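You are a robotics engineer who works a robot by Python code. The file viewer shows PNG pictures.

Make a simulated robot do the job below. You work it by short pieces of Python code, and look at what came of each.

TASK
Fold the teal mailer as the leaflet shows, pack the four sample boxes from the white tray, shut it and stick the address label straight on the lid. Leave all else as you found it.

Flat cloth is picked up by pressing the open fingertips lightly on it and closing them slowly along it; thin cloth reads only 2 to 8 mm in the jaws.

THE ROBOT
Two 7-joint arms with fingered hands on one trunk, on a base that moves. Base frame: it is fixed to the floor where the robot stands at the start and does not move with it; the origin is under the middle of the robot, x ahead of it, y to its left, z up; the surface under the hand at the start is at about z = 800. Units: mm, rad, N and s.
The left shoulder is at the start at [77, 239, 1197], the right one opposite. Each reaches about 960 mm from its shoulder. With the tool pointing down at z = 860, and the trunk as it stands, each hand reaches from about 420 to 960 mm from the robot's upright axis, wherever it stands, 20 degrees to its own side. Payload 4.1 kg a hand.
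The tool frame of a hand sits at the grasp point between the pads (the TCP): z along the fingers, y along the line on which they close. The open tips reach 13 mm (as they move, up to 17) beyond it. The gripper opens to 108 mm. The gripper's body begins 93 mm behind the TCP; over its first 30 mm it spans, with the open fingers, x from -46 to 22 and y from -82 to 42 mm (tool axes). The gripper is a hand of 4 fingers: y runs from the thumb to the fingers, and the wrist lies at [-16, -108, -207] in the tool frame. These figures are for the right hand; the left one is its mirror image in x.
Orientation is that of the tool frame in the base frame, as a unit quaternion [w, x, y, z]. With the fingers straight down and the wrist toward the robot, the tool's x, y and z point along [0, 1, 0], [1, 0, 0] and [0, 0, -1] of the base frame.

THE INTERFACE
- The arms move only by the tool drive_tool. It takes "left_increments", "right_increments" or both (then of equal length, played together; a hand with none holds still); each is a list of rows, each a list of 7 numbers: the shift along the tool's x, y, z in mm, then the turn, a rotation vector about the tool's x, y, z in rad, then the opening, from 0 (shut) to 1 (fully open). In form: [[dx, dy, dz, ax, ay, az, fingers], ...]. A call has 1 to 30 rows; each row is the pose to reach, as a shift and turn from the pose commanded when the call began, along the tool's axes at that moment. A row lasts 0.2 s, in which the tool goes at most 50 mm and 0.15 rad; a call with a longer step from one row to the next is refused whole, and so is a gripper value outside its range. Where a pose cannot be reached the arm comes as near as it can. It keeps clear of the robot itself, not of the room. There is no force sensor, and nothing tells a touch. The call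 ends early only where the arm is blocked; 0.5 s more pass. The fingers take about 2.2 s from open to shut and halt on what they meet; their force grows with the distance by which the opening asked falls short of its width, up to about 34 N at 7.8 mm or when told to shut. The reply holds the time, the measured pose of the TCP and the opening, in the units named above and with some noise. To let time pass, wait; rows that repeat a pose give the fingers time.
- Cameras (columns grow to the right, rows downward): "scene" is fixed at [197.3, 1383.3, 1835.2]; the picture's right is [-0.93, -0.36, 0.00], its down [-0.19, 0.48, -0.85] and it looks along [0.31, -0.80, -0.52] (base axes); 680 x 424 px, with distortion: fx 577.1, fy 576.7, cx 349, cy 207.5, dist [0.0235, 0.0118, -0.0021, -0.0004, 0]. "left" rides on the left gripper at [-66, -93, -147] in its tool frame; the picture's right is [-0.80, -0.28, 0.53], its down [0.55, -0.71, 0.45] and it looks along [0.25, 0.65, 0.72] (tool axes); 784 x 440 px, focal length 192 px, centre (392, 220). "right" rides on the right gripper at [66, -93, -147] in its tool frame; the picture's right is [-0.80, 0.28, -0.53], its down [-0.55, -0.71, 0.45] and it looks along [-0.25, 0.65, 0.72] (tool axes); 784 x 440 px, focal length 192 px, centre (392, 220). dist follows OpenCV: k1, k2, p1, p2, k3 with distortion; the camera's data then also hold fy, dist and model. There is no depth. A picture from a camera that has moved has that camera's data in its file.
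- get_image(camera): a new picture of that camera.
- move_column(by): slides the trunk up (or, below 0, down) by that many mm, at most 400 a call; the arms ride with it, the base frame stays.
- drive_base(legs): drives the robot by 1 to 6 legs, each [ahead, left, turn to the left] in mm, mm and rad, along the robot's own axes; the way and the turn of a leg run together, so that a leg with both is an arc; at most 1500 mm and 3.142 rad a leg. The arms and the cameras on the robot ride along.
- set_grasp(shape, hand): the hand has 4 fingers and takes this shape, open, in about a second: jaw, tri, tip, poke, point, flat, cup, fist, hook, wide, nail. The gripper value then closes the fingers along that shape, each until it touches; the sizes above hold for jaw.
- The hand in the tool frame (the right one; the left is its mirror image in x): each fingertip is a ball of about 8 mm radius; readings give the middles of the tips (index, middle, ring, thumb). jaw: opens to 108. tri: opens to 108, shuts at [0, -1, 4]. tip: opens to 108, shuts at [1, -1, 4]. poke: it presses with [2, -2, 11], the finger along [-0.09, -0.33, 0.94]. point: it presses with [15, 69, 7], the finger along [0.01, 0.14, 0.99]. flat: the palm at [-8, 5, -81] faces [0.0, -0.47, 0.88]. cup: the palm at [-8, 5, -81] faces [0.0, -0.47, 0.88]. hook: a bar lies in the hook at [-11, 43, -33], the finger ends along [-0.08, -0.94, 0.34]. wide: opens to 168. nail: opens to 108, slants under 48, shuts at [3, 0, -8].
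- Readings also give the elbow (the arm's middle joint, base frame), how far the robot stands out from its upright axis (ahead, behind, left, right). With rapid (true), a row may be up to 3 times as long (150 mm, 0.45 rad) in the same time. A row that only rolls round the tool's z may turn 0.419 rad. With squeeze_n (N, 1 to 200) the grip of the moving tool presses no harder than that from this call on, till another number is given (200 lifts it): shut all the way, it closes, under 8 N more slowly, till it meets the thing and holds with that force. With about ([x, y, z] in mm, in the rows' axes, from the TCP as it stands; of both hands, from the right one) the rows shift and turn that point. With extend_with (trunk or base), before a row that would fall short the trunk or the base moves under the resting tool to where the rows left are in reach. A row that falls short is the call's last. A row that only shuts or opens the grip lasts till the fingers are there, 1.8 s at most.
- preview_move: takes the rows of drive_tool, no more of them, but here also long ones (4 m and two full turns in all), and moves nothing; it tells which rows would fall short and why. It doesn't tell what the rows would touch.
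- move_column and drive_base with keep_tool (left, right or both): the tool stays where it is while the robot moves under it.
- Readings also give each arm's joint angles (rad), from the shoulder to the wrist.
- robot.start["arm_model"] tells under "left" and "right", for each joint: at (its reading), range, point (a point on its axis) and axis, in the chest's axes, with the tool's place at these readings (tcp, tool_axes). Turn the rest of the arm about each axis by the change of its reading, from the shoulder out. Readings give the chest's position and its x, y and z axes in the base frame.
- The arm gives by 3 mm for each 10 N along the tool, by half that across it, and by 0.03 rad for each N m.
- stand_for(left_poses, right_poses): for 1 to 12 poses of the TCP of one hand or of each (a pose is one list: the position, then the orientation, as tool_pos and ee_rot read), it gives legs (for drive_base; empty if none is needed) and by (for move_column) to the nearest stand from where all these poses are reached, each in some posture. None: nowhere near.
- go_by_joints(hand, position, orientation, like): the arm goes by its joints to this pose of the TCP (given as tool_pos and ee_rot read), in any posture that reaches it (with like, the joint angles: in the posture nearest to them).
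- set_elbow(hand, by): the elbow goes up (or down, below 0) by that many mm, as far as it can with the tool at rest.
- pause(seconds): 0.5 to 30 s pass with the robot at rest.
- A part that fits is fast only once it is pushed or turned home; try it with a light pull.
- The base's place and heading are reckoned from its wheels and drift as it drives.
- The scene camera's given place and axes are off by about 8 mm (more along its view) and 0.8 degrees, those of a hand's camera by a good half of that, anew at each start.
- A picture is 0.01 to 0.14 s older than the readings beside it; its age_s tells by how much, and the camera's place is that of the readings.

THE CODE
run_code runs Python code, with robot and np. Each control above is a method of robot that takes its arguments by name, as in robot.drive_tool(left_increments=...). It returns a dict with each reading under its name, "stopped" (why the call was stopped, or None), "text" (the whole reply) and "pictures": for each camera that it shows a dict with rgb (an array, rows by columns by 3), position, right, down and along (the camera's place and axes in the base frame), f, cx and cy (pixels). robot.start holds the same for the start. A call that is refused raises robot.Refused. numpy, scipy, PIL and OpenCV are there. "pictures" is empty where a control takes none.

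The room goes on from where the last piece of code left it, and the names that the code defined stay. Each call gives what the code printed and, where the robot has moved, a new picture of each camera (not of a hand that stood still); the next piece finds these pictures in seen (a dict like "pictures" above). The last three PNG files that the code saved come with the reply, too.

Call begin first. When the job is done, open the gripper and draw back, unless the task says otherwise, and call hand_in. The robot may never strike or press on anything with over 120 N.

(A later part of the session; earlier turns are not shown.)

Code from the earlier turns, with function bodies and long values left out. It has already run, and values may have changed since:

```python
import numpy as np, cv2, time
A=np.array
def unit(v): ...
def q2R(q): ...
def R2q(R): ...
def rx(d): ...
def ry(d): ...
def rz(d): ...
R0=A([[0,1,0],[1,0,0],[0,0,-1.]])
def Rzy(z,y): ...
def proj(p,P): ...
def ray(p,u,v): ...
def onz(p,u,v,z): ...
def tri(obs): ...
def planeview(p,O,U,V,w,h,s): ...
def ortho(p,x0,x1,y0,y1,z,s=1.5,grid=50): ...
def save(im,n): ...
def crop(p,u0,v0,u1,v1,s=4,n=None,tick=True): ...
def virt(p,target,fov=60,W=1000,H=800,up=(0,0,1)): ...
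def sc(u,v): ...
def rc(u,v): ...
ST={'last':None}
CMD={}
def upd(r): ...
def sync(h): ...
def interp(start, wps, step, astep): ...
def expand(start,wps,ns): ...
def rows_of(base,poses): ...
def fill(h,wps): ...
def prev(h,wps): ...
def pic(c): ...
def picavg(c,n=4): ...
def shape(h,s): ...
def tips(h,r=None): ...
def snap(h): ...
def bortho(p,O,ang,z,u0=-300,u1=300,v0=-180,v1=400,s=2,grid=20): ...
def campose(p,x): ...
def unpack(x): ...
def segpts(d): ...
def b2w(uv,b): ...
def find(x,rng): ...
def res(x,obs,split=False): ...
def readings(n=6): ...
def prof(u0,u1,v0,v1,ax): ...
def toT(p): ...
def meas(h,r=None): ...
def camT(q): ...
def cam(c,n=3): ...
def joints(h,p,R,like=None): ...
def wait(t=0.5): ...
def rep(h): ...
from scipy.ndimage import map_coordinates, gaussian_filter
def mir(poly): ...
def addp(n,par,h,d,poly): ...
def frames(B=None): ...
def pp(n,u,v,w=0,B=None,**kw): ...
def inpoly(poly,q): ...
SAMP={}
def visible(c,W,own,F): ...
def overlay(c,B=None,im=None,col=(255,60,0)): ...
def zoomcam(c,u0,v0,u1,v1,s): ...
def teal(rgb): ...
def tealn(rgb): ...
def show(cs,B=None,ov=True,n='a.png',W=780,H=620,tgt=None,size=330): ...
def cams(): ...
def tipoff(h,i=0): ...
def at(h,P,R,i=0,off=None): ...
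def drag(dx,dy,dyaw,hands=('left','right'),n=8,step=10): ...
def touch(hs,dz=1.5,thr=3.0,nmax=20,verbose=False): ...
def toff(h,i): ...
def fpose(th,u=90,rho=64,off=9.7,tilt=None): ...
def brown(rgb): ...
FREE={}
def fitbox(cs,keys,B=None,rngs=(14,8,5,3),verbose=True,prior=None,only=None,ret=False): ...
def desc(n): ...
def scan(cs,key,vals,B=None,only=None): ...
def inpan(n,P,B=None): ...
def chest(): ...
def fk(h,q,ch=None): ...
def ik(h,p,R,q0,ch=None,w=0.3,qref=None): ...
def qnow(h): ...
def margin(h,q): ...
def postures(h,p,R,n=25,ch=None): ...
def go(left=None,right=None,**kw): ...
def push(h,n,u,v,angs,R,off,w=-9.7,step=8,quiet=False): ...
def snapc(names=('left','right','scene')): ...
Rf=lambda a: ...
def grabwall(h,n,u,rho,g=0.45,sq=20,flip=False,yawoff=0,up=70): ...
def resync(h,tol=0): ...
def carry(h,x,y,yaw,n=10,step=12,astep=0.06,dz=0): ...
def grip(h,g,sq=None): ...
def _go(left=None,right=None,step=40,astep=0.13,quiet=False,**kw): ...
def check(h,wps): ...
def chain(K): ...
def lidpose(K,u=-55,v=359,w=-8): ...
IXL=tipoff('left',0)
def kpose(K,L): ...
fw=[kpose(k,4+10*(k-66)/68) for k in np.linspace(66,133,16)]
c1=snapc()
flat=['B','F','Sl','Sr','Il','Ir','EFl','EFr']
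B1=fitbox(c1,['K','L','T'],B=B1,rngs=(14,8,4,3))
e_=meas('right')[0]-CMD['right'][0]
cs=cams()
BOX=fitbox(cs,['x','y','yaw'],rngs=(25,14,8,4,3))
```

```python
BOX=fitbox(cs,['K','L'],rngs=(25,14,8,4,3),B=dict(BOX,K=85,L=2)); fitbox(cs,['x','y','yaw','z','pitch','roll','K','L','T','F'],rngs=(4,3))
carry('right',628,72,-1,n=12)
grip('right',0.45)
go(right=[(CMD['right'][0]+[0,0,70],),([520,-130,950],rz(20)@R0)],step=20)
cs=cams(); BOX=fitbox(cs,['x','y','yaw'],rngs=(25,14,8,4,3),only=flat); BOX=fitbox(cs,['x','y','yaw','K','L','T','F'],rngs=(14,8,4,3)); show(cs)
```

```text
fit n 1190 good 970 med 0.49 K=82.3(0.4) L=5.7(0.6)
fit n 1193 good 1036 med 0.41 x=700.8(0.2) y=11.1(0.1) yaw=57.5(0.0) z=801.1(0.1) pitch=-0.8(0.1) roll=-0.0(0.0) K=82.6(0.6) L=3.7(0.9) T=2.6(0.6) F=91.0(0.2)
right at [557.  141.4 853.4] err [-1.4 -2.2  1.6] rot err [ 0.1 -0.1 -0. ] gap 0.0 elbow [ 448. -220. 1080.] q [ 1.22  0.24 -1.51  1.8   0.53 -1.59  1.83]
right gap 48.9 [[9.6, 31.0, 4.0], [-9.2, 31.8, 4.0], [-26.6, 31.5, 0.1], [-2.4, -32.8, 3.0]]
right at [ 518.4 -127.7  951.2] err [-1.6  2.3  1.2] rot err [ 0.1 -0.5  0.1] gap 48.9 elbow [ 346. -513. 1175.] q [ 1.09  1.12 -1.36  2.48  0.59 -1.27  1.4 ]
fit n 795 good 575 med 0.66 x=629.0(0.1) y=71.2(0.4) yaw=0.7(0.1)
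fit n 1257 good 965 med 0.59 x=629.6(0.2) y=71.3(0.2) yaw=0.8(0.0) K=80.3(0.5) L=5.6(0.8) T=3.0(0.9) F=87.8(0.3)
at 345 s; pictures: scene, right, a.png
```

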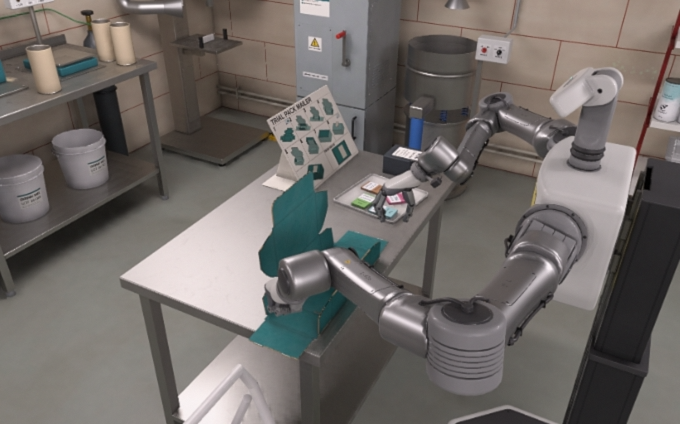

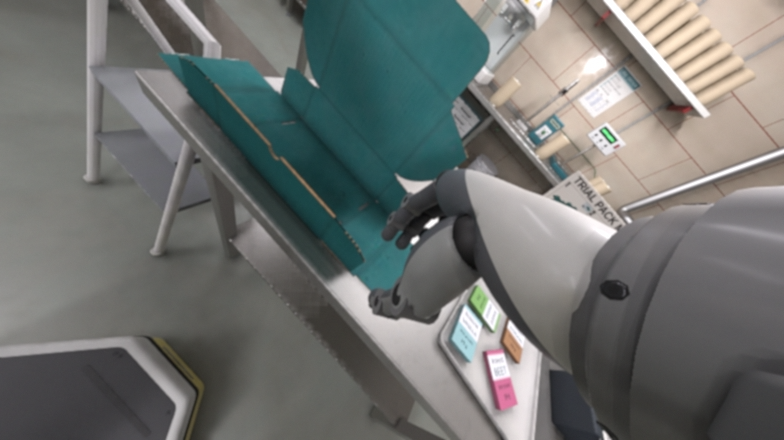

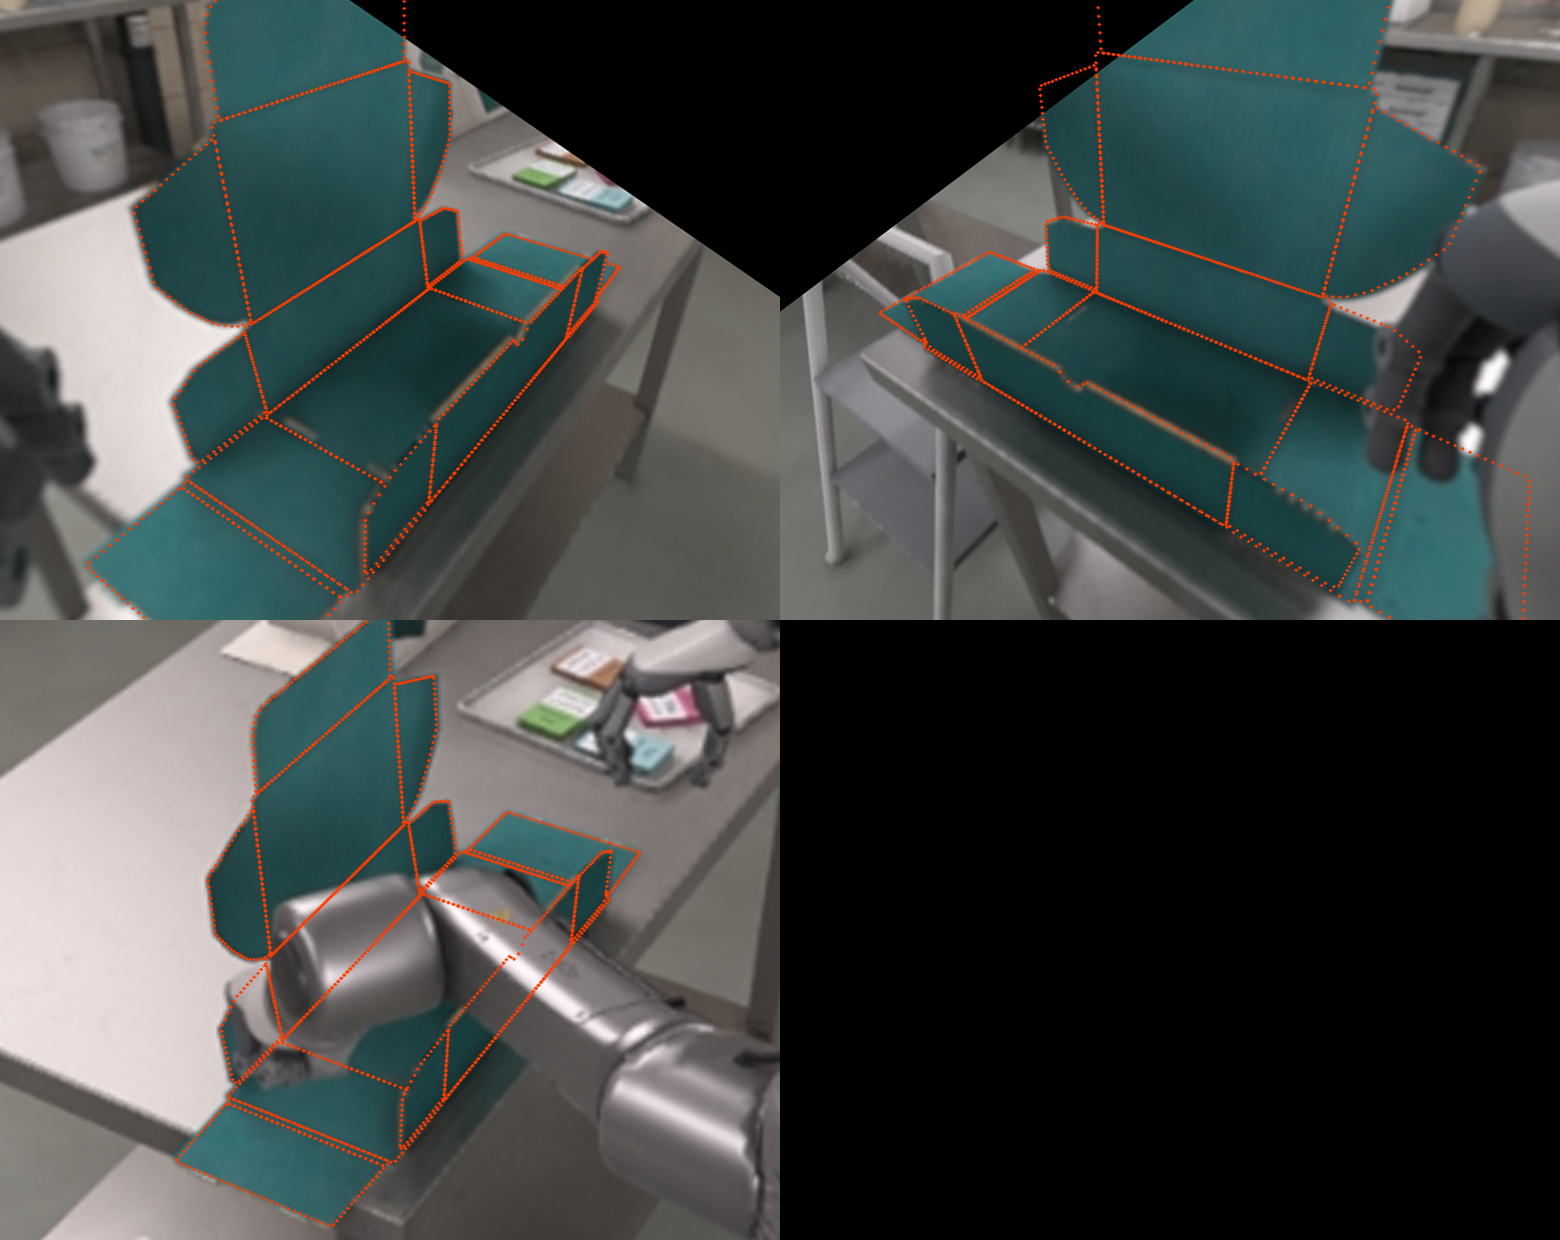

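```python
for i in range(3):
    wait(15); cs=cams(); print(ST['last']['clock']); BOX=fitbox(cs,['K','L','F'],rngs=(8,4,3))
```

```text
359.9
fit n 1259 good 975 med 0.59 K=80.4(0.4) L=5.5(0.6) F=87.8(0.2)
374.9
fit n 1258 good 975 med 0.59 K=80.4(0.4) L=5.6(0.6) F=87.8(0.2)
389.9
fit n 1259 good 964 med 0.59 K=80.4(0.4) L=5.5(0.6) F=87.8(0.2)
at 390 s; pictures: scene
```

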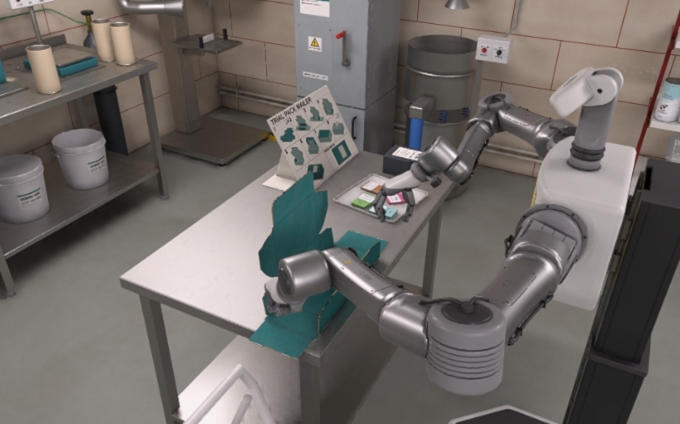

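```python
def hold(h,u,v,g=0.7,yaw=None,thr=4.5):
    s=1 if h=='right' else -1
    R=rz(BOX['yaw']+s*(85 if yaw is None else yaw))@R0; P=pp('B',u,v)
    if ST['last'][h+'_shape']!='jaw': shape(h,'jaw')
    go(**{h:[(P+[0,0,125],R,g)]},quiet=True); wait(0.7); resync(h)
    go(**{h:[(P+[0,0,17],R)]},step=20,quiet=True); touch([h],thr=thr)
hold('right',50,-5)
def earpose(n,a,h,off,rad=48,hgt=55):
    s=1 if n[-1]=='r' else -1; front=n[1]=='F'
    P=pp(n,s*(117+rad),(-1 if front else 1)*(75.8+hgt),-9.3,**{n:a}); t=np.clip(a/130,0,1)
    if front: R=rz(BOX['yaw']+s*(50+35*t))@ry(-5)@R0
    else: R=rz(BOX['yaw']+s*(90-35*t))@ry(-20+5*t)@R0
    return at(h,P,R,off=off),R
p,R=earpose('EFl',-18,'left',IXL)
go(left=[(p+[0,0,90],R)]); resync('left'); go(left=[(p,R)],step=20)
print(check('left',[earpose('EFl',a,'left',IXL) for a in range(0,131,10)]))
go(left=[earpose('EFl',a,'left',IXL) for a in range(-10,131,10)],step=10)
c1=snapc()
go(left=[earpose('EFl',a,'left',IXL) for a in range(120,49,-10)],step=14)
cs=cams()
B1=scan(c1,'EFl',range(110,145,8)); BOX=scan(cs,'EFl',range(60,110,8)); BOX=fitbox(cs,['x','y','yaw','F','EFl'],rngs=(4,3))
show(c1[:2],B=B1,tgt=pp('B',-117,-40,40),size=130,n='b.png'); show(cs[:2],tgt=pp('B',-117,-40,40),size=130)
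```

```text
right touch: cmd [625.3  21.2 811.3] meas [624.7  21.6 816.6] tips z [813.8 812.8 816.8 812.9]
left at [493.5 292.2 941.2] err [-0.2  2.1  1.6] rot err [-0.2  0.2  0.1] gap 0.0 elbow [ 154.  612. 1169.] q [ 0.31  1.44 -0.54  2.38  1.21 -0.76  0.16]
left at [494.  292.1 848.5] err [ 0.3  2.  -1.1] rot err [-0.1 -0.1 -0.5] gap 0.0 elbow [ 149.  596. 1101.] q [ 0.22  1.28 -0.65  2.26  1.03 -0.7   0.08]
every row is in reach
left at [601.4 232.4 853.7] err [-0.1  0.5  1.5] rot err [ 0.1 -0.1 -0.4] gap 0.0 elbow [ 301.  522. 1083.] q [ 0.72  1.   -0.78  1.77  1.73 -1.07 -0.84]
left at [562.5 292.2 852.6] err [-0.6  0.3  0.9] rot err [ 0.  -0.1 -0.2] gap 103.7 elbow [ 221.  578. 1112.] q [ 0.52  1.22 -0.74  2.01  1.5  -0.79 -0.43]
EFl scan [(3, 126.2), (3, 121.4), (2, 126.3), (2, 126.2), (2, 126.0)]
no obs
no obs
no obs
EFl scan [(1, 129.3), (1, 122.3), (1, 119.7), (1, 119.3), (0, 76.0)]
fit n 919 good 796 med 0.42 x=644.2(0.1) y=51.2(0.2) yaw=-3.9(0.0) F=93.0(0.3) EFl=132.4(4.1)
at 407 s; pictures: scene, right, left, b.png, a.png
```

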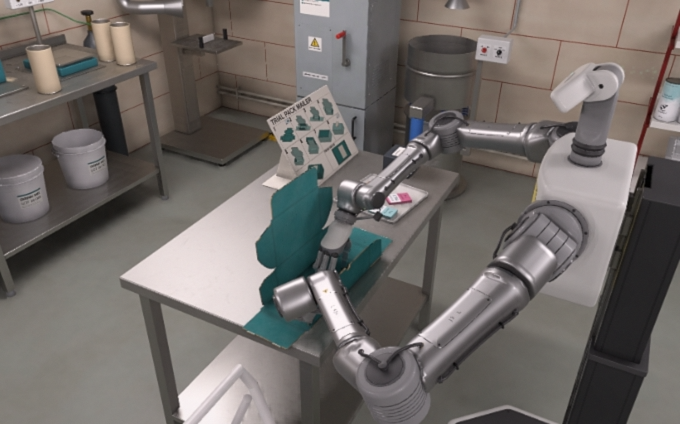

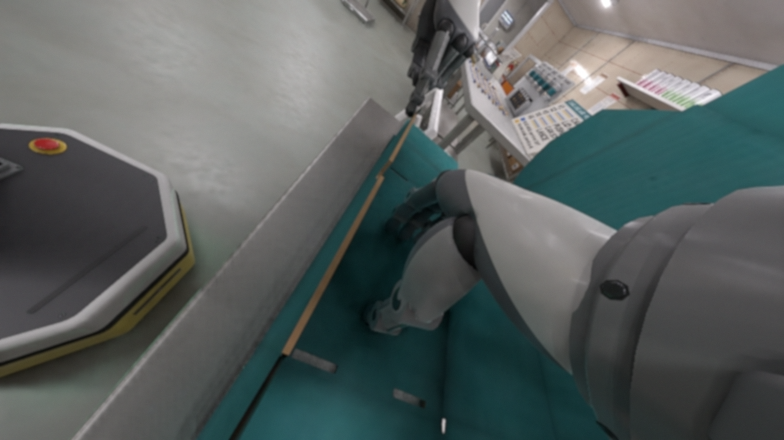

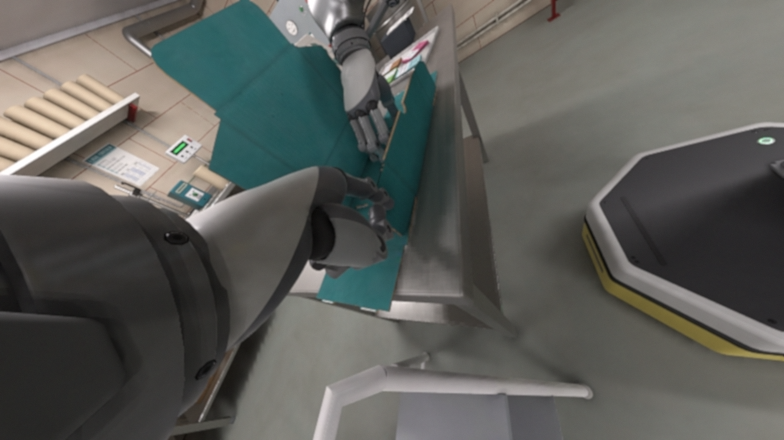

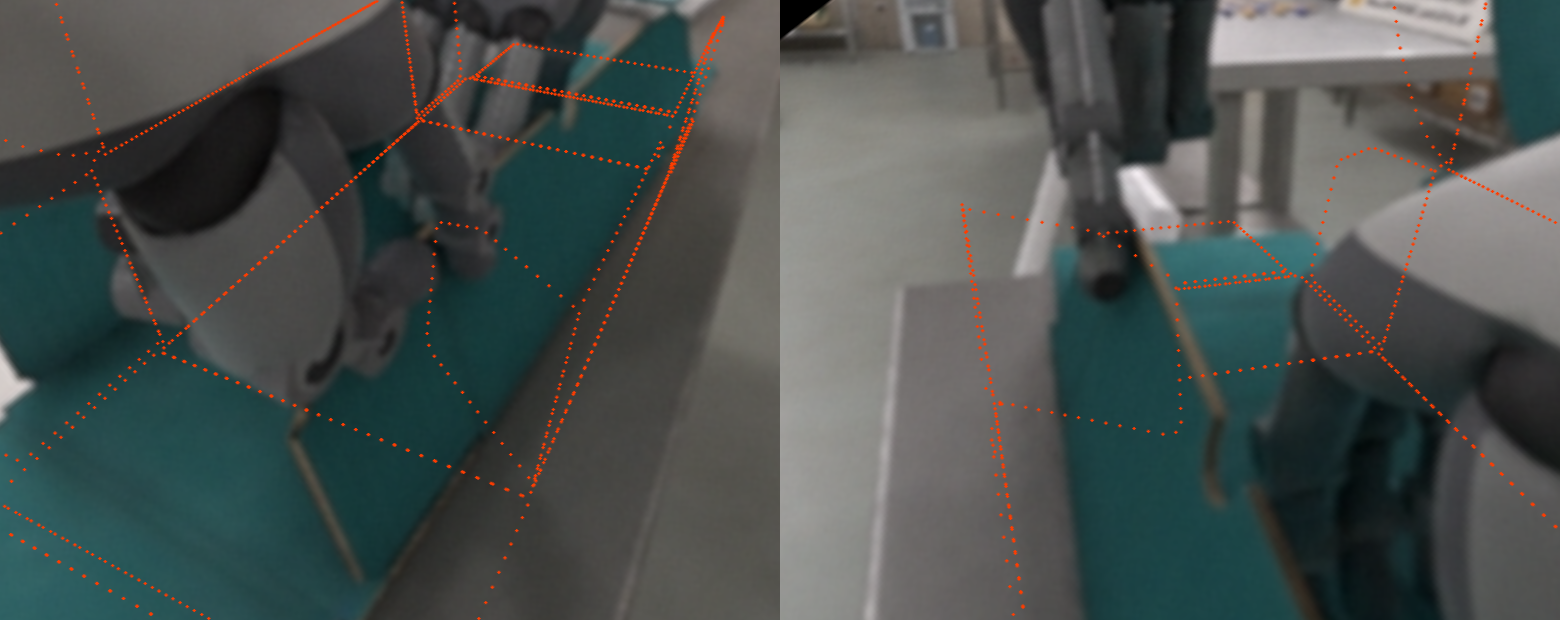

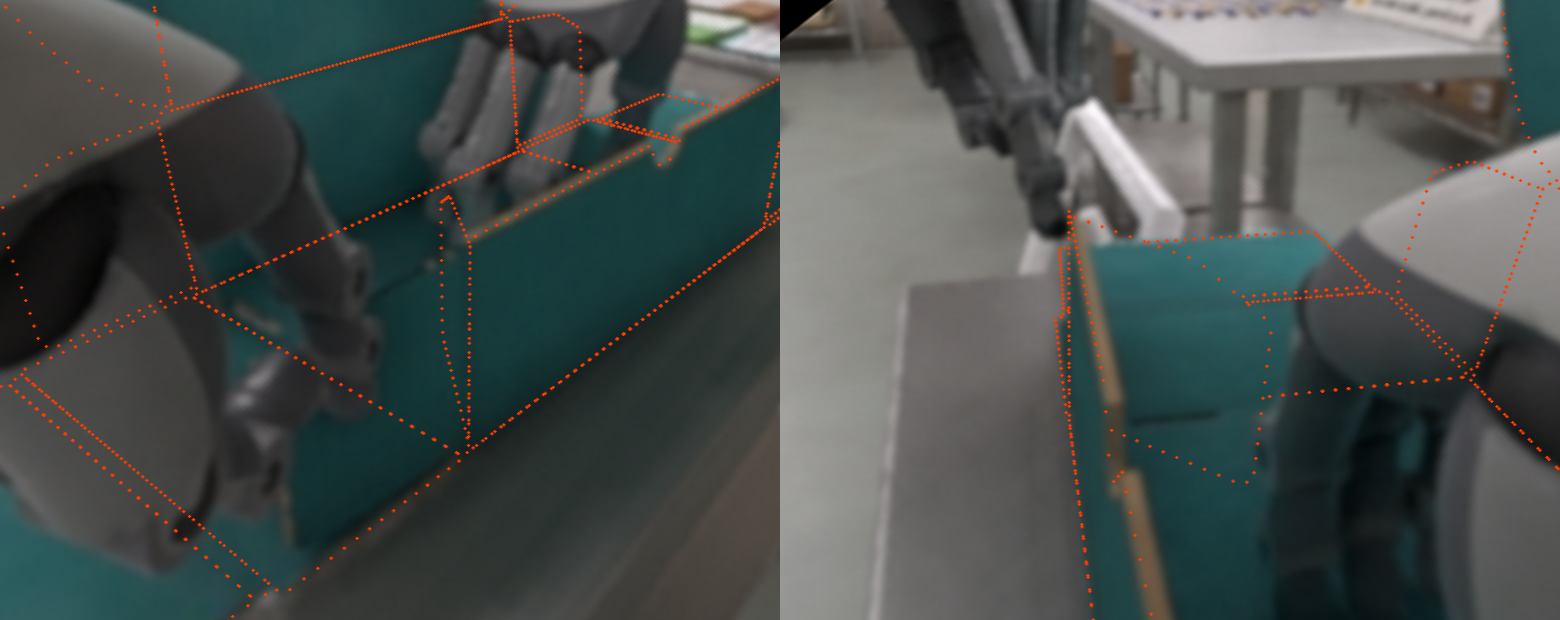

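```python
go(left=[(CMD['left'][0]+[-30,25,20],),([520,330,930],rz(-40)@R0)],step=20)
BOX['EFl']=0
cs=cams(); BOX=fitbox(cs,['x','y','yaw'],rngs=(14,8,4,3)); BOX=fitbox(cs,['x','y','yaw','K','L','F','EFl'],rngs=(14,8,4,3)); show(cs)
print(inpan('B',tips('right')))
```

```text
left at [517.5 329.7 929.6] err [-2.5 -0.3 -0.4] rot err [ 0.2 -0.  -0.1] gap 0.4 elbow [ 165.  612. 1171.] q [ 0.39  1.45 -0.62  2.3   1.15 -0.82  0.3 ]
fit n 1002 good 838 med 0.43 x=644.3(0.1) y=50.3(0.2) yaw=-4.2(0.0)
fit n 1006 good 857 med 0.4 x=644.7(0.1) y=50.2(0.2) yaw=-4.1(0.0) K=80.2(0.4) L=6.1(0.6) F=92.3(0.1) EFl=0.9(0.6)
[[-14.69 -24.27  10.84]
 [-15.17  -6.37  10.12]
 [-14.92  11.8   13.79]
 [ 75.93 -11.41  10.13]]
at 409 s; pictures: scene, left, a.png
```

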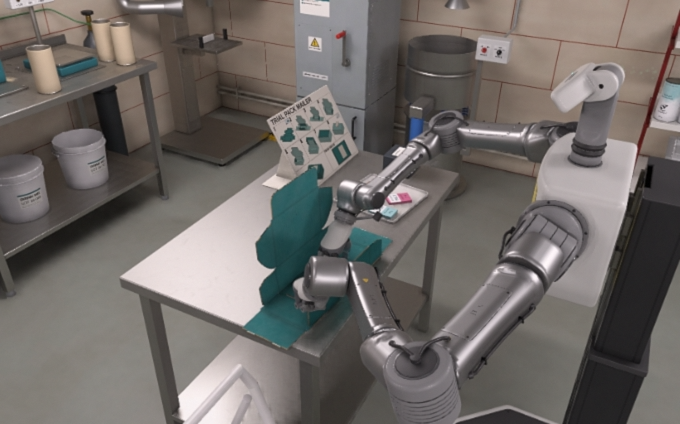

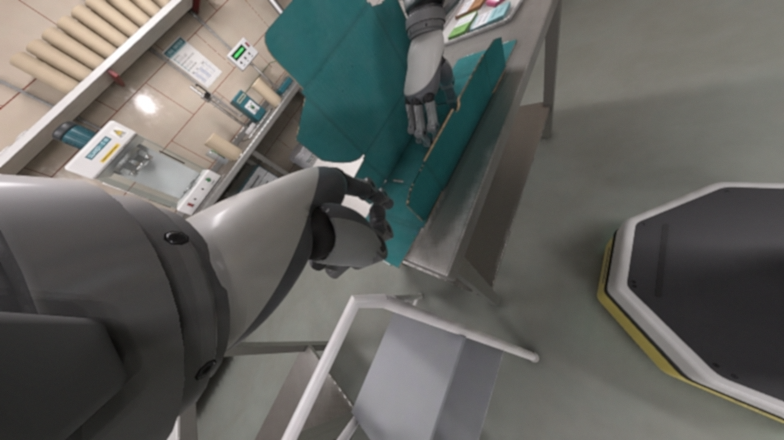

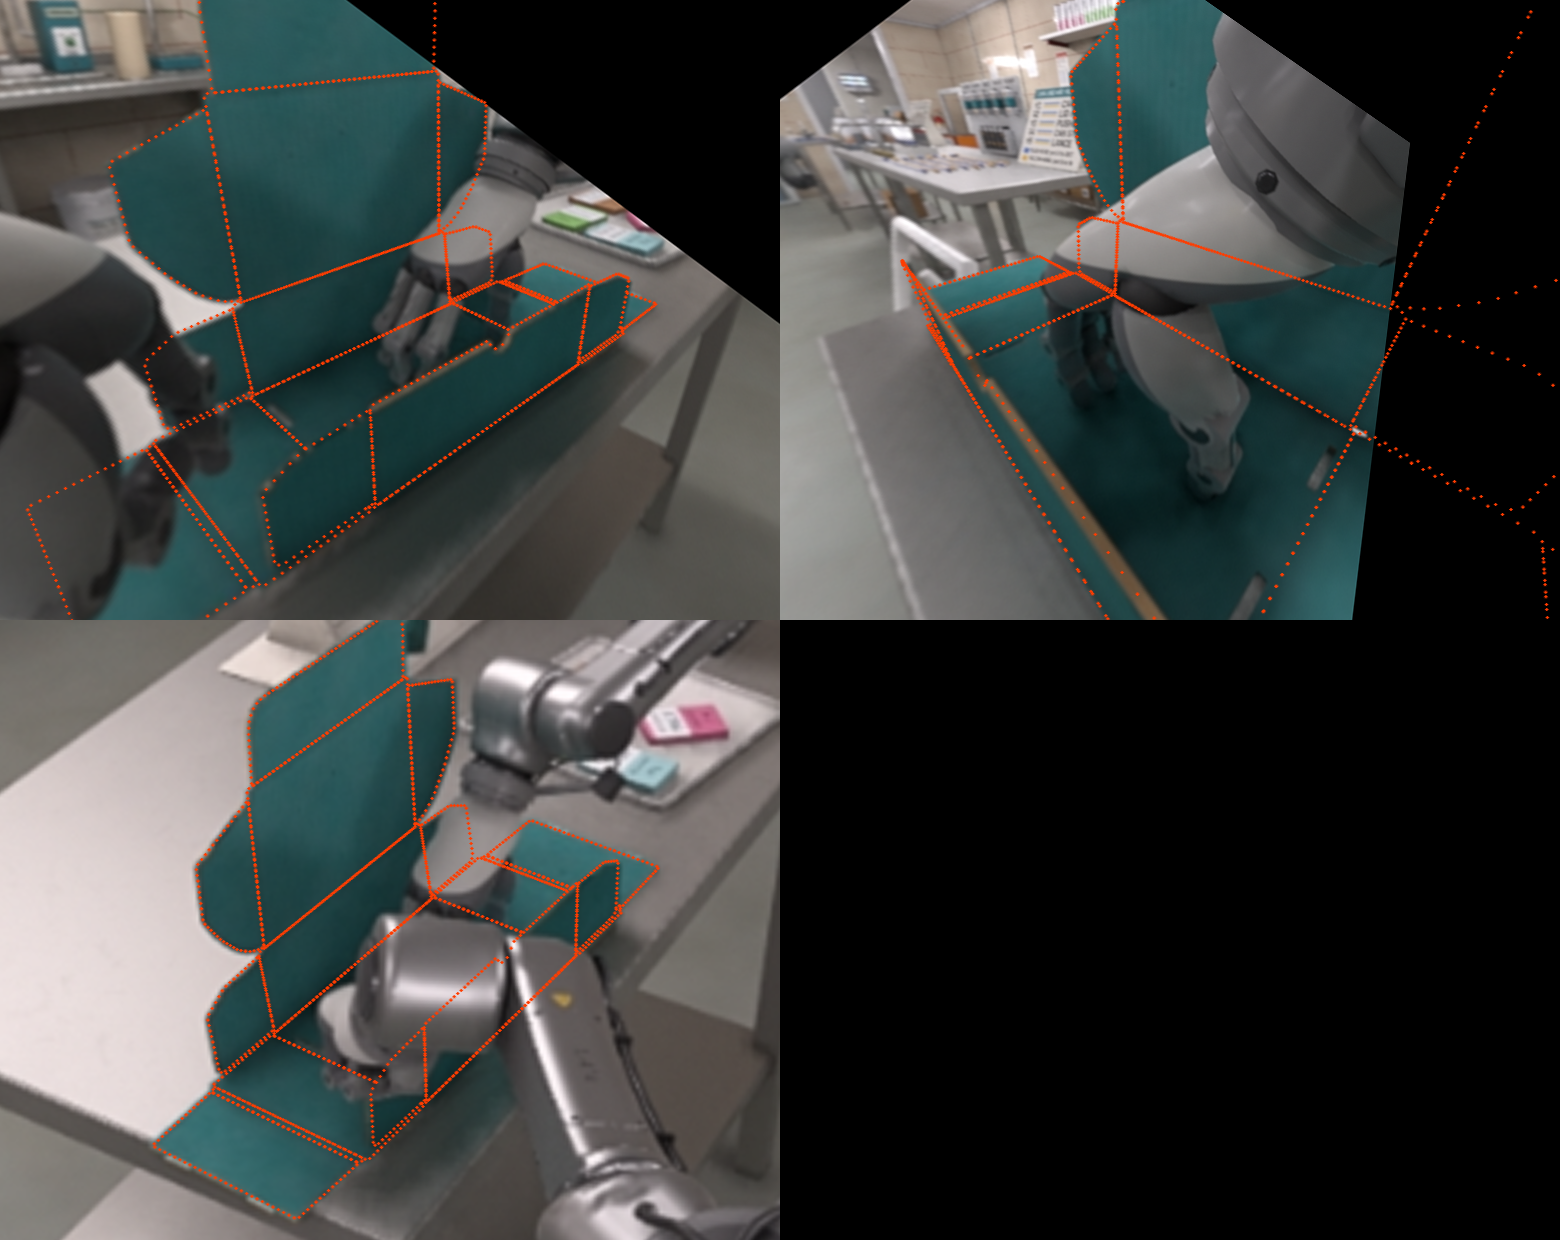

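```python
go(right=[(CMD['right'][0]-[0,0,2],)])
def earpose(n,a,h,off,rad=57,hgt=16):
    s=1 if n[-1]=='r' else -1; front=n[1]=='F'
    P=pp(n,s*(117+rad),(-1 if front else 1)*(75.8+hgt),-9.3,**{n:a}); P[2]=BOX['z']+hgt; t=np.clip(a/130,0,1)
    if front: R=rz(BOX['yaw']+s*(35+60*t))@ry(-10)@R0
    else: R=rz(BOX['yaw']+s*(100-45*np.clip((a-40)/90,0,1)))@ry(-14)@R0
    return at(h,P,R,off=off),R
p,R=earpose('EFl',-18,'left',IXL)
go(left=[(p+[-15,10,110],R)]); resync('left'); go(left=[(p+[-15,10,10],R),(p,R)],step=20)
print(tips('left')[0],inpan('EFl',tips('left')[0]))
go(left=[earpose('EFl',a,'left',IXL) for a in range(-10,51,10)],step=8)
cs=snapc()
BOX=fitbox(cs,['x','y','yaw'],rngs=(8,4,3)); BOX=scan(cs,'F',range(86,106,4),only=['F']); BOX=scan(cs,'EFl',range(0,60,8))
show(cs[:2],tgt=pp('B',-117,-40,40),size=130)
```

```text
right at [626.1  21.6 815.4] err [0.8 0.3 6.1] rot err [ 0.5 -0.6  0.1] gap 75.8 elbow [ 444. -353. 1150.] q [ 1.26  0.62 -1.52  1.61  1.59 -0.61 -0.38]
left at [497.7 288.5 917.2] err [-1.3 -0.4  1.4] rot err [ 0.1 -0.3 -0.3] gap 0.4 elbow [ 133.  609. 1127.] q [ 0.18  1.36 -0.56  2.39  0.82 -0.69  0.45]
left at [515.3 279.9 804.4] err [ 1.3  1.  -1.4] rot err [0.  0.1 0.1] gap 0.4 elbow [ 138.  578. 1041.] q [ 0.15  1.13 -0.69  2.17  0.66 -0.64  0.34]
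[557.81 225.81 815.94] [[-168.51  -88.99  -24.84]]
left at [602.  279.9 804.2] err [ 0.4  1.2 -1.6] rot err [-0.3 -0.1  0.1] gap 104.0 elbow [ 256.  563. 1105.] q [ 0.64  1.16 -0.96  1.82  1.66 -0.59 -0.61]
fit n 968 good 740 med 0.59 x=643.3(0.1) y=51.2(0.2) yaw=-3.9(0.0)
F scan [(171, 90.9), (170, 90.9), (170, 90.9), (119, 86.9), (108, 88.6)]
EFl scan [(5, 52.7), (5, 52.6), (4, 49.4), (4, 49.4), (4, 49.4)]
at 416 s; pictures: scene, right, left, a.png
```

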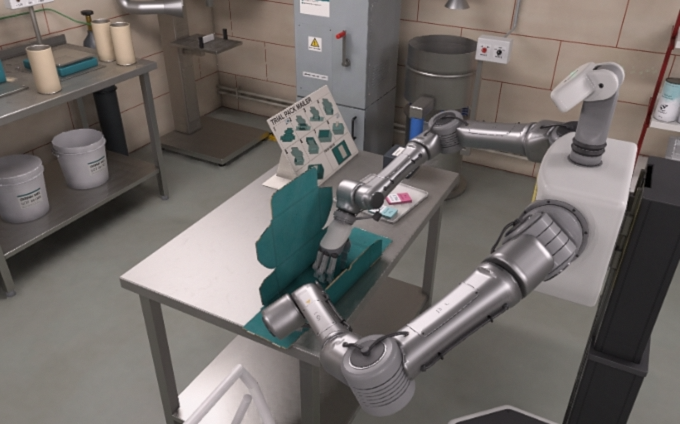

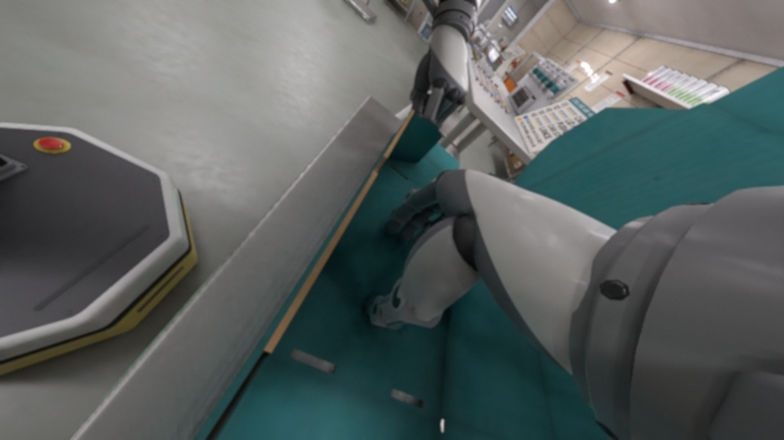

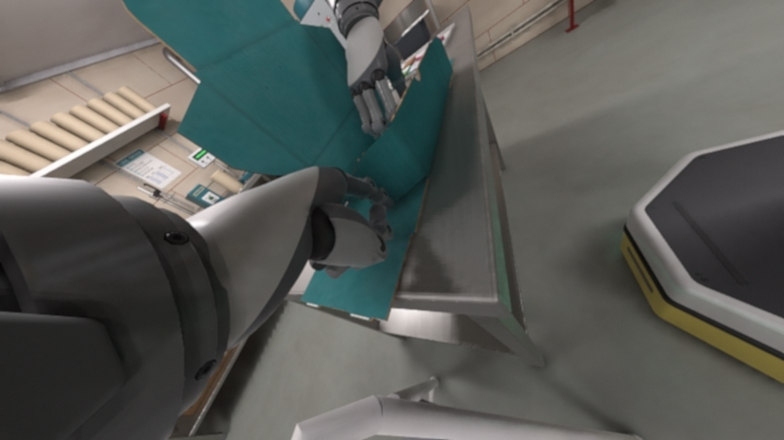

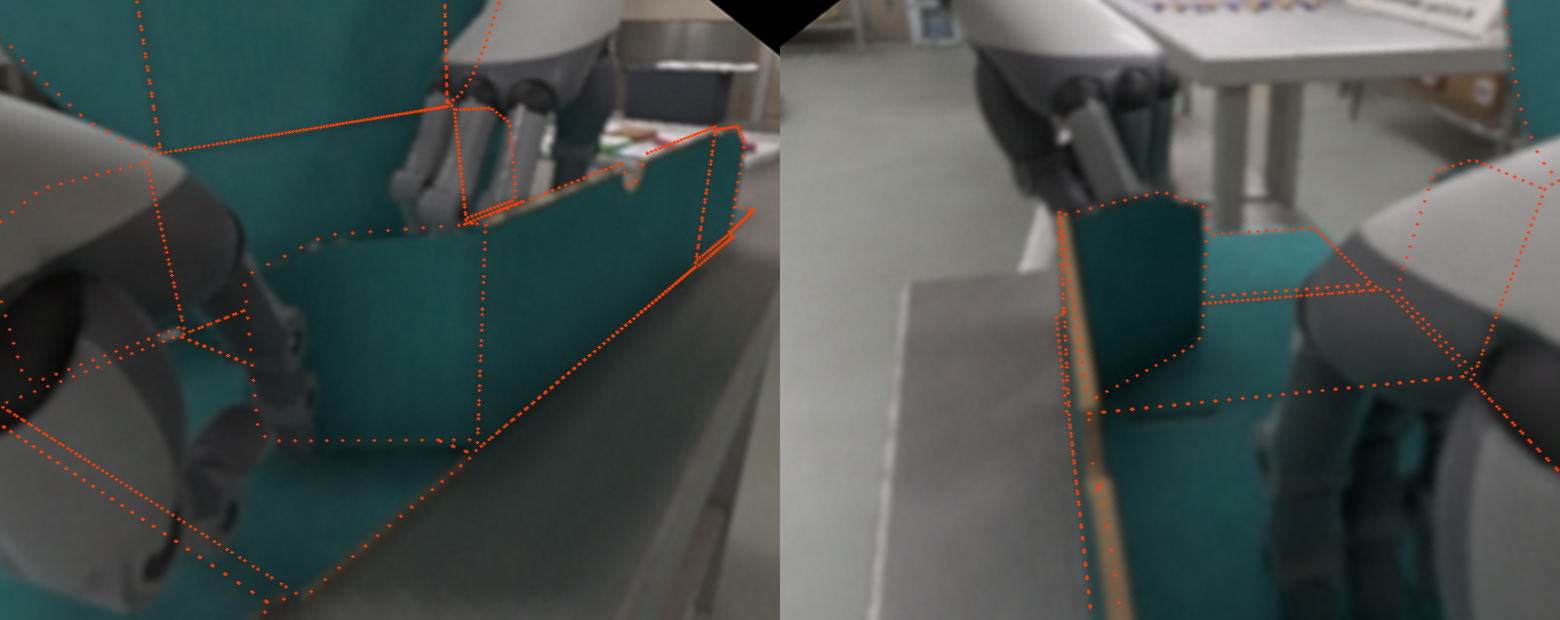

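```python
def gscan(cs,key,vals,B=None,only=None,top=3):
    B=B or BOX; G=[]
    for c in cs:
        f=np.log(cv2.GaussianBlur(c['rgb'].astype(np.float32),(0,0),0.8)+12)
        G.append((cv2.Sobel(f,-1,1,0)/8,cv2.Sobel(f,-1,0,1)/8))
    sc=[]
    for a in vals:
        F=frames(dict(B,**{key:a})); tot=0
        for c,(gx,gy) in zip(cs,G):
            H,Wd=gx.shape[:2]
            for n in (only or desc(key)):
                R,t=F[n]; S,Tg=SAMP[n]; W=S@R.T+t; vis=visible(c,W,n,F)&((W-c['position'])@c['along']>20)&FREE[n]
                px=proj(c,W); tg=proj(c,W+Tg@R.T)-px; ln=np.linalg.norm(tg,axis=1); tg/=ln[:,None]+1e-9; nn=tg[:,::-1]*[1,-1]
                vis&=(px[:,0]>2)&(px[:,0]<Wd-3)&(px[:,1]>2)&(px[:,1]<H-3)
                if not vis.any(): continue
                best=0
                for o in (-1.3,0,1.3):
                    q=proj(c,W[vis]+o*R[:,2]).round().astype(int); q[:,0]=q[:,0].clip(0,Wd-1); q[:,1]=q[:,1].clip(0,H-1)
                    x_=gx[q[:,1],q[:,0]]; y_=gy[q[:,1],q[:,0]]
                    dn=np.linalg.norm(x_*nn[vis,:1]+y_*nn[vis,1:],axis=1); dt=np.linalg.norm(x_*tg[vis,:1]+y_*tg[vis,1:],axis=1)
                    best=best+np.clip(dn-2*dt,0,.08)
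                tot+=(best*np.minimum(ln[vis],1)).sum()
        sc.append(tot)
    sc=gaussian_filter(A(sc),0.7); vals=A(list(vals),float)
    pk=[i for i in range(len(sc)) if (i==0 or sc[i]>sc[i-1]) and (i==len(sc)-1 or sc[i]>=sc[i+1])]; pk.sort(key=lambda i:-sc[i])
    print(key,'gscan',[(float(vals[i]),round(float(sc[i]),2)) for i in pk[:top]]); return dict(B,**{key:float(vals[pk[0]])})
go(left=[earpose('EFl',a,'left',IXL) for a in list(range(60,131,10))+[136]],step=8)
c1=snapc()
go(left=[earpose('EFl',a,'left',IXL) for a in range(125,54,-10)],step=14)
cs=cams()
BOX=fitbox(cs,['x','y','yaw','F'],rngs=(8,4,3),only=['B','F','Sl','Sr','Il','Ir','K'])
B1=gscan(c1,'EFl',range(110,150)); BOX=gscan(cs,'EFl',range(65,115))
show(c1[:2],B=B1,tgt=pp('B',-117,-40,40),size=130,n='b.png'); show(cs[:2],tgt=pp('B',-117,-40,40),size=130)
```

```text
left at [645.5 200.3 804.1] err [ 0.4  2.  -1.7] rot err [-0.2 -0.   0.1] gap 0.0 elbow [ 365.  453. 1080.] q [ 0.89  0.8  -0.91  1.32  1.97 -1.2  -1.33]
left at [605.8 280.5 804.9] err [ 0.6  3.9 -0.9] rot err [-0.4  0.4  0. ] gap 0.0 elbow [ 263.  558. 1104.] q [ 0.66  1.14 -0.95  1.78  1.72 -0.63 -0.68]
fit n 573 good 467 med 0.52 x=643.8(0.2) y=50.8(0.2) yaw=-4.0(0.1) F=86.7(0.2)
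EFl gscan [(135.0, 5.06), (141.0, 4.75), (121.0, 3.37)]
EFl gscan [(98.0, 7.16), (90.0, 6.76), (71.0, 3.3)]
at 422 s; pictures: scene, left, b.png, a.png
```

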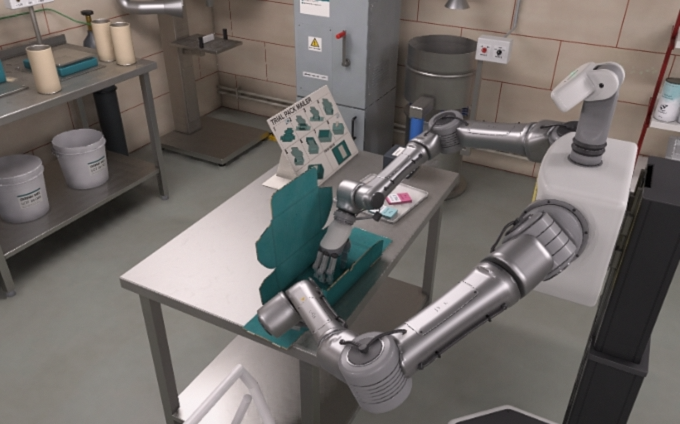

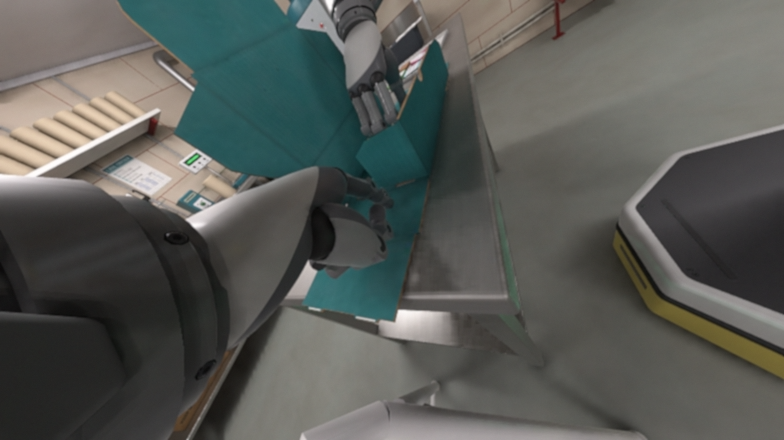

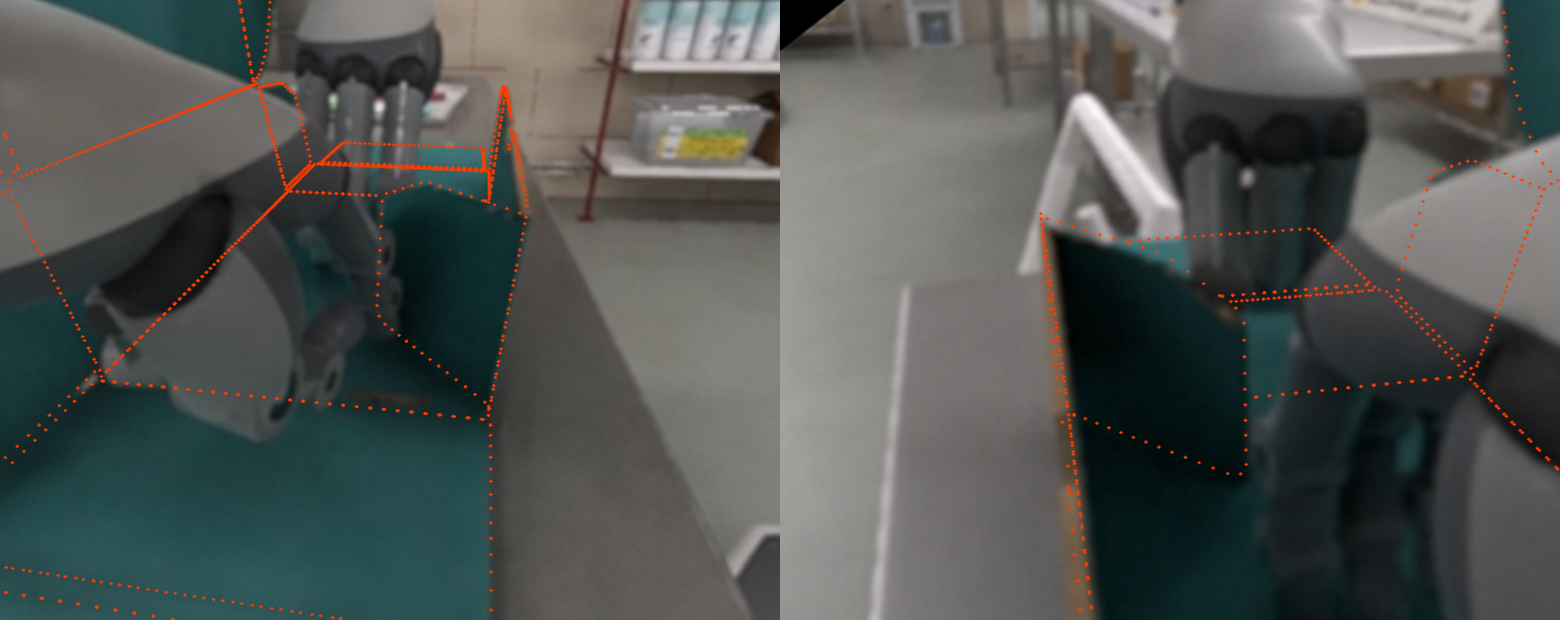

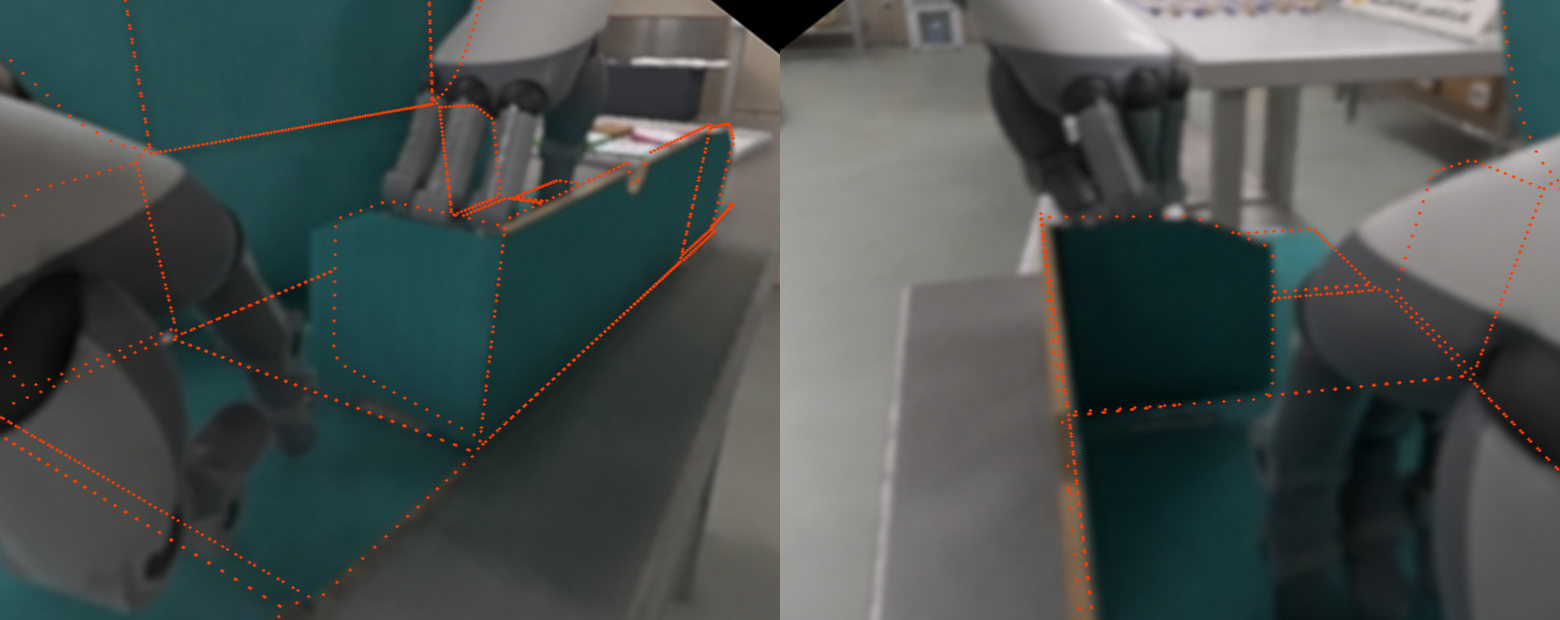

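```python
BOX['EFl']=91; BOX['F']=89
def tippose(h,P,R,off): return (at(h,P,R,off=off),R)
p,R=earpose('EKl',-16,'left',IXL)
path=[tippose('left',pp('B',-215,-30,30),CMD['left'][1],IXL),tippose('left',pp('B',-218,100,25),R,IXL),tippose('left',pp('B',-205,104,17),R,IXL),(p,R)]
print(check('left',path+[earpose('EKl',a,'left',IXL) for a in range(0,141,10)]))
go(left=path[:2],step=20); resync('left'); go(left=path[2:],step=15)
print(inpan('EKl',tips('left')[0]))
go(left=[earpose('EKl',a,'left',IXL) for a in list(range(-10,141,10))],step=8)
c1=snapc()
go(left=[earpose('EKl',a,'left',IXL) for a in range(130,59,-10)],step=14)
go(left=[tippose('left',pp('B',-215,10,60),CMD['left'][1],IXL),tippose('left',pp('B',-190,40,120),rz(BOX['yaw']-80)@ry(20)@R0,IXL)],step=20)
cs=cams()
BOX['EKl']=92
BOX=fitbox(cs,['x','y','yaw','F','K','L'],rngs=(8,4,3),only=['B','F','Sl','Sr','Il','Ir','K','L','T','Dl','Dr'])
B1=gscan(c1,'EKl',range(110,150)); BOX=gscan(cs,'EKl',range(65,115)); BOX=gscan(cs,'EFl',range(65,115))
show(c1[:2],B=B1,tgt=pp('B',-117,0,40),size=130,n='b.png'); show(cs[:2],tgt=pp('B',-117,0,40),size=130)
```

```text
left hand would fall short: row 2, 3, 4, 5, 6, 7, 8, 9, 10 (row 2: the arm is stretched; short by 70.0 mm and 0.279 rad; another posture of the arm reaches the last pose; with extend_with the robot looks for a place from which the rows are in reach)
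STOPPED: None ['left hand out of reach, approached as far as the arm can: row 9 (row 9: the arm is stretched; short by 11.0 mm and 0.035 rad)']
left at [725.5 328.7 813.9] err [-63.7   8.1   3.7] rot err [ 1.6  0.4 15.3] gap 0.0 elbow [ 427.  377. 1097.] q [ 1.04  0.58 -0.44  0.45  1.68 -1.58 -1.7 ]
Traceback (most recent call last):
  File "code54", line 7, in <module>
    go(left=path[:2],step=20); resync('left'); go(left=path[2:],step=15)
    ~~^^^^^^^^^^^^^^^^^^^^^^^
  File "code31", line 8, in go
    return _go(left=left,right=right,**kw)
RuntimeError: move did not finish
at 425 s; pictures: scene, left
```

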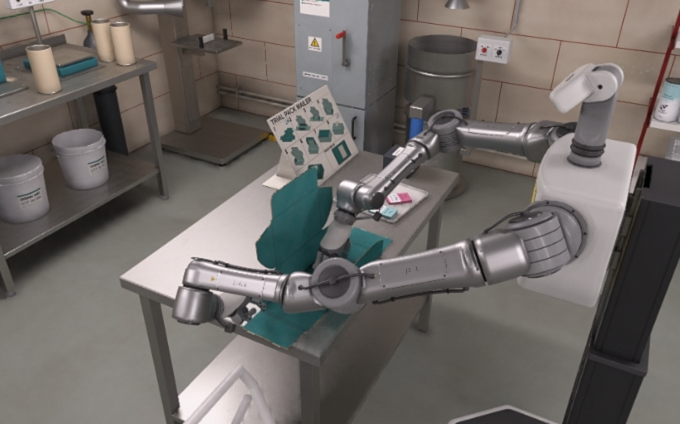

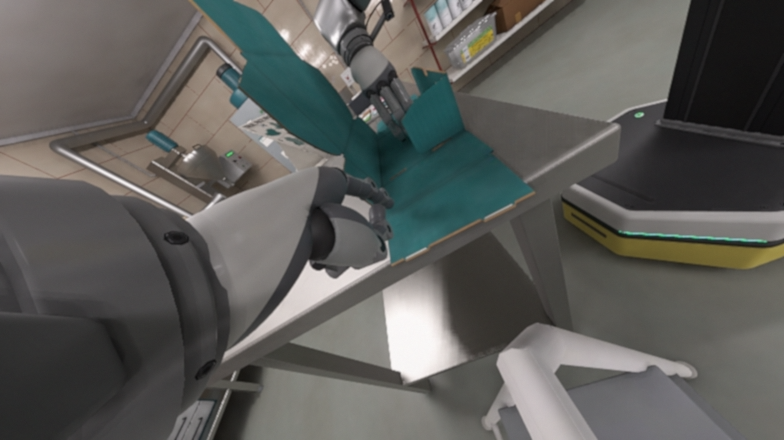

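```python
def must(h,wps):
    t=check(h,wps)
    if 'every row' not in t: raise RuntimeError(t)
go(right=[(CMD['right'][0]+[0,0,25],)],left=[(CMD['left'][0]+[-20,10,25],)])
r=upd(robot.drive_base(legs=[[110,20,0]],keep_tool='both')); print(r['stopped'],r['robot x, y, heading'],r['stands out'])
rep('left'); rep('right'); resync('left'); resync('right')
cs=cams()
for c in cs: fitbox([c],['x','y','yaw'],rngs=(8,4,3),only=['B','F','Sl','Sr','Il','Ir','K','EKl','EKr','EFr'])
BOX=fitbox(cs[:2],['x','y','yaw','F','K','L'],rngs=(8,4,3)); show(cs)
```

```text
left at [701.7 337.2 840. ] err [-3.8 -1.5  1.1] rot err [-0.   0.   0.1] gap 0.0 elbow [ 372.  446. 1069.] q [ 0.86  0.74 -0.45  0.91  1.78 -1.54 -1.45]
right at [623.2  21.  832.9] err [-2.1 -0.3 -1.4] rot err [ 0.  -0.3  0.1] gap 75.8 elbow [ 446. -359. 1165.] q [ 1.3   0.65 -1.53  1.66  1.59 -0.62 -0.34]
None [175.3, 207.1, -0.104] [653.0, 289.0, 601.0, 495.0]
left at [703.7 340.3 839. ] err [-1.8  1.6  0.1] rot err [-0.1 -0.1  0.4] gap 0.0 elbow [ 370.  542. 1030.] q [ 0.51  0.91 -0.37  1.56  1.81 -1.39 -1.18]
right at [627.3  24.5 833.5] err [ 2.   3.3 -0.8] rot err [ 0.  -0.3  0.2] gap 75.8 elbow [ 533. -393. 1150.] q [ 1.18  0.8  -1.57  2.05  1.12 -0.62  0.1 ]
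fit n 195 good 125 med 0.95 x=643.3(0.4) y=54.8(0.4) yaw=-4.3(0.1)
fit n 163 good 150 med 0.41 x=638.3(0.1) y=49.8(0.3) yaw=-4.3(0.1)
fit n 226 good 214 med 0.36 x=643.7(0.3) y=51.0(0.9) yaw=-4.1(0.1)
fit n 487 good 336 med 0.62 x=644.5(0.3) y=53.7(0.3) yaw=-4.1(0.1) F=84.5(0.2) K=82.9(0.4) L=2.1(0.6)
at 429 s; pictures: scene, right, left, a.png
```

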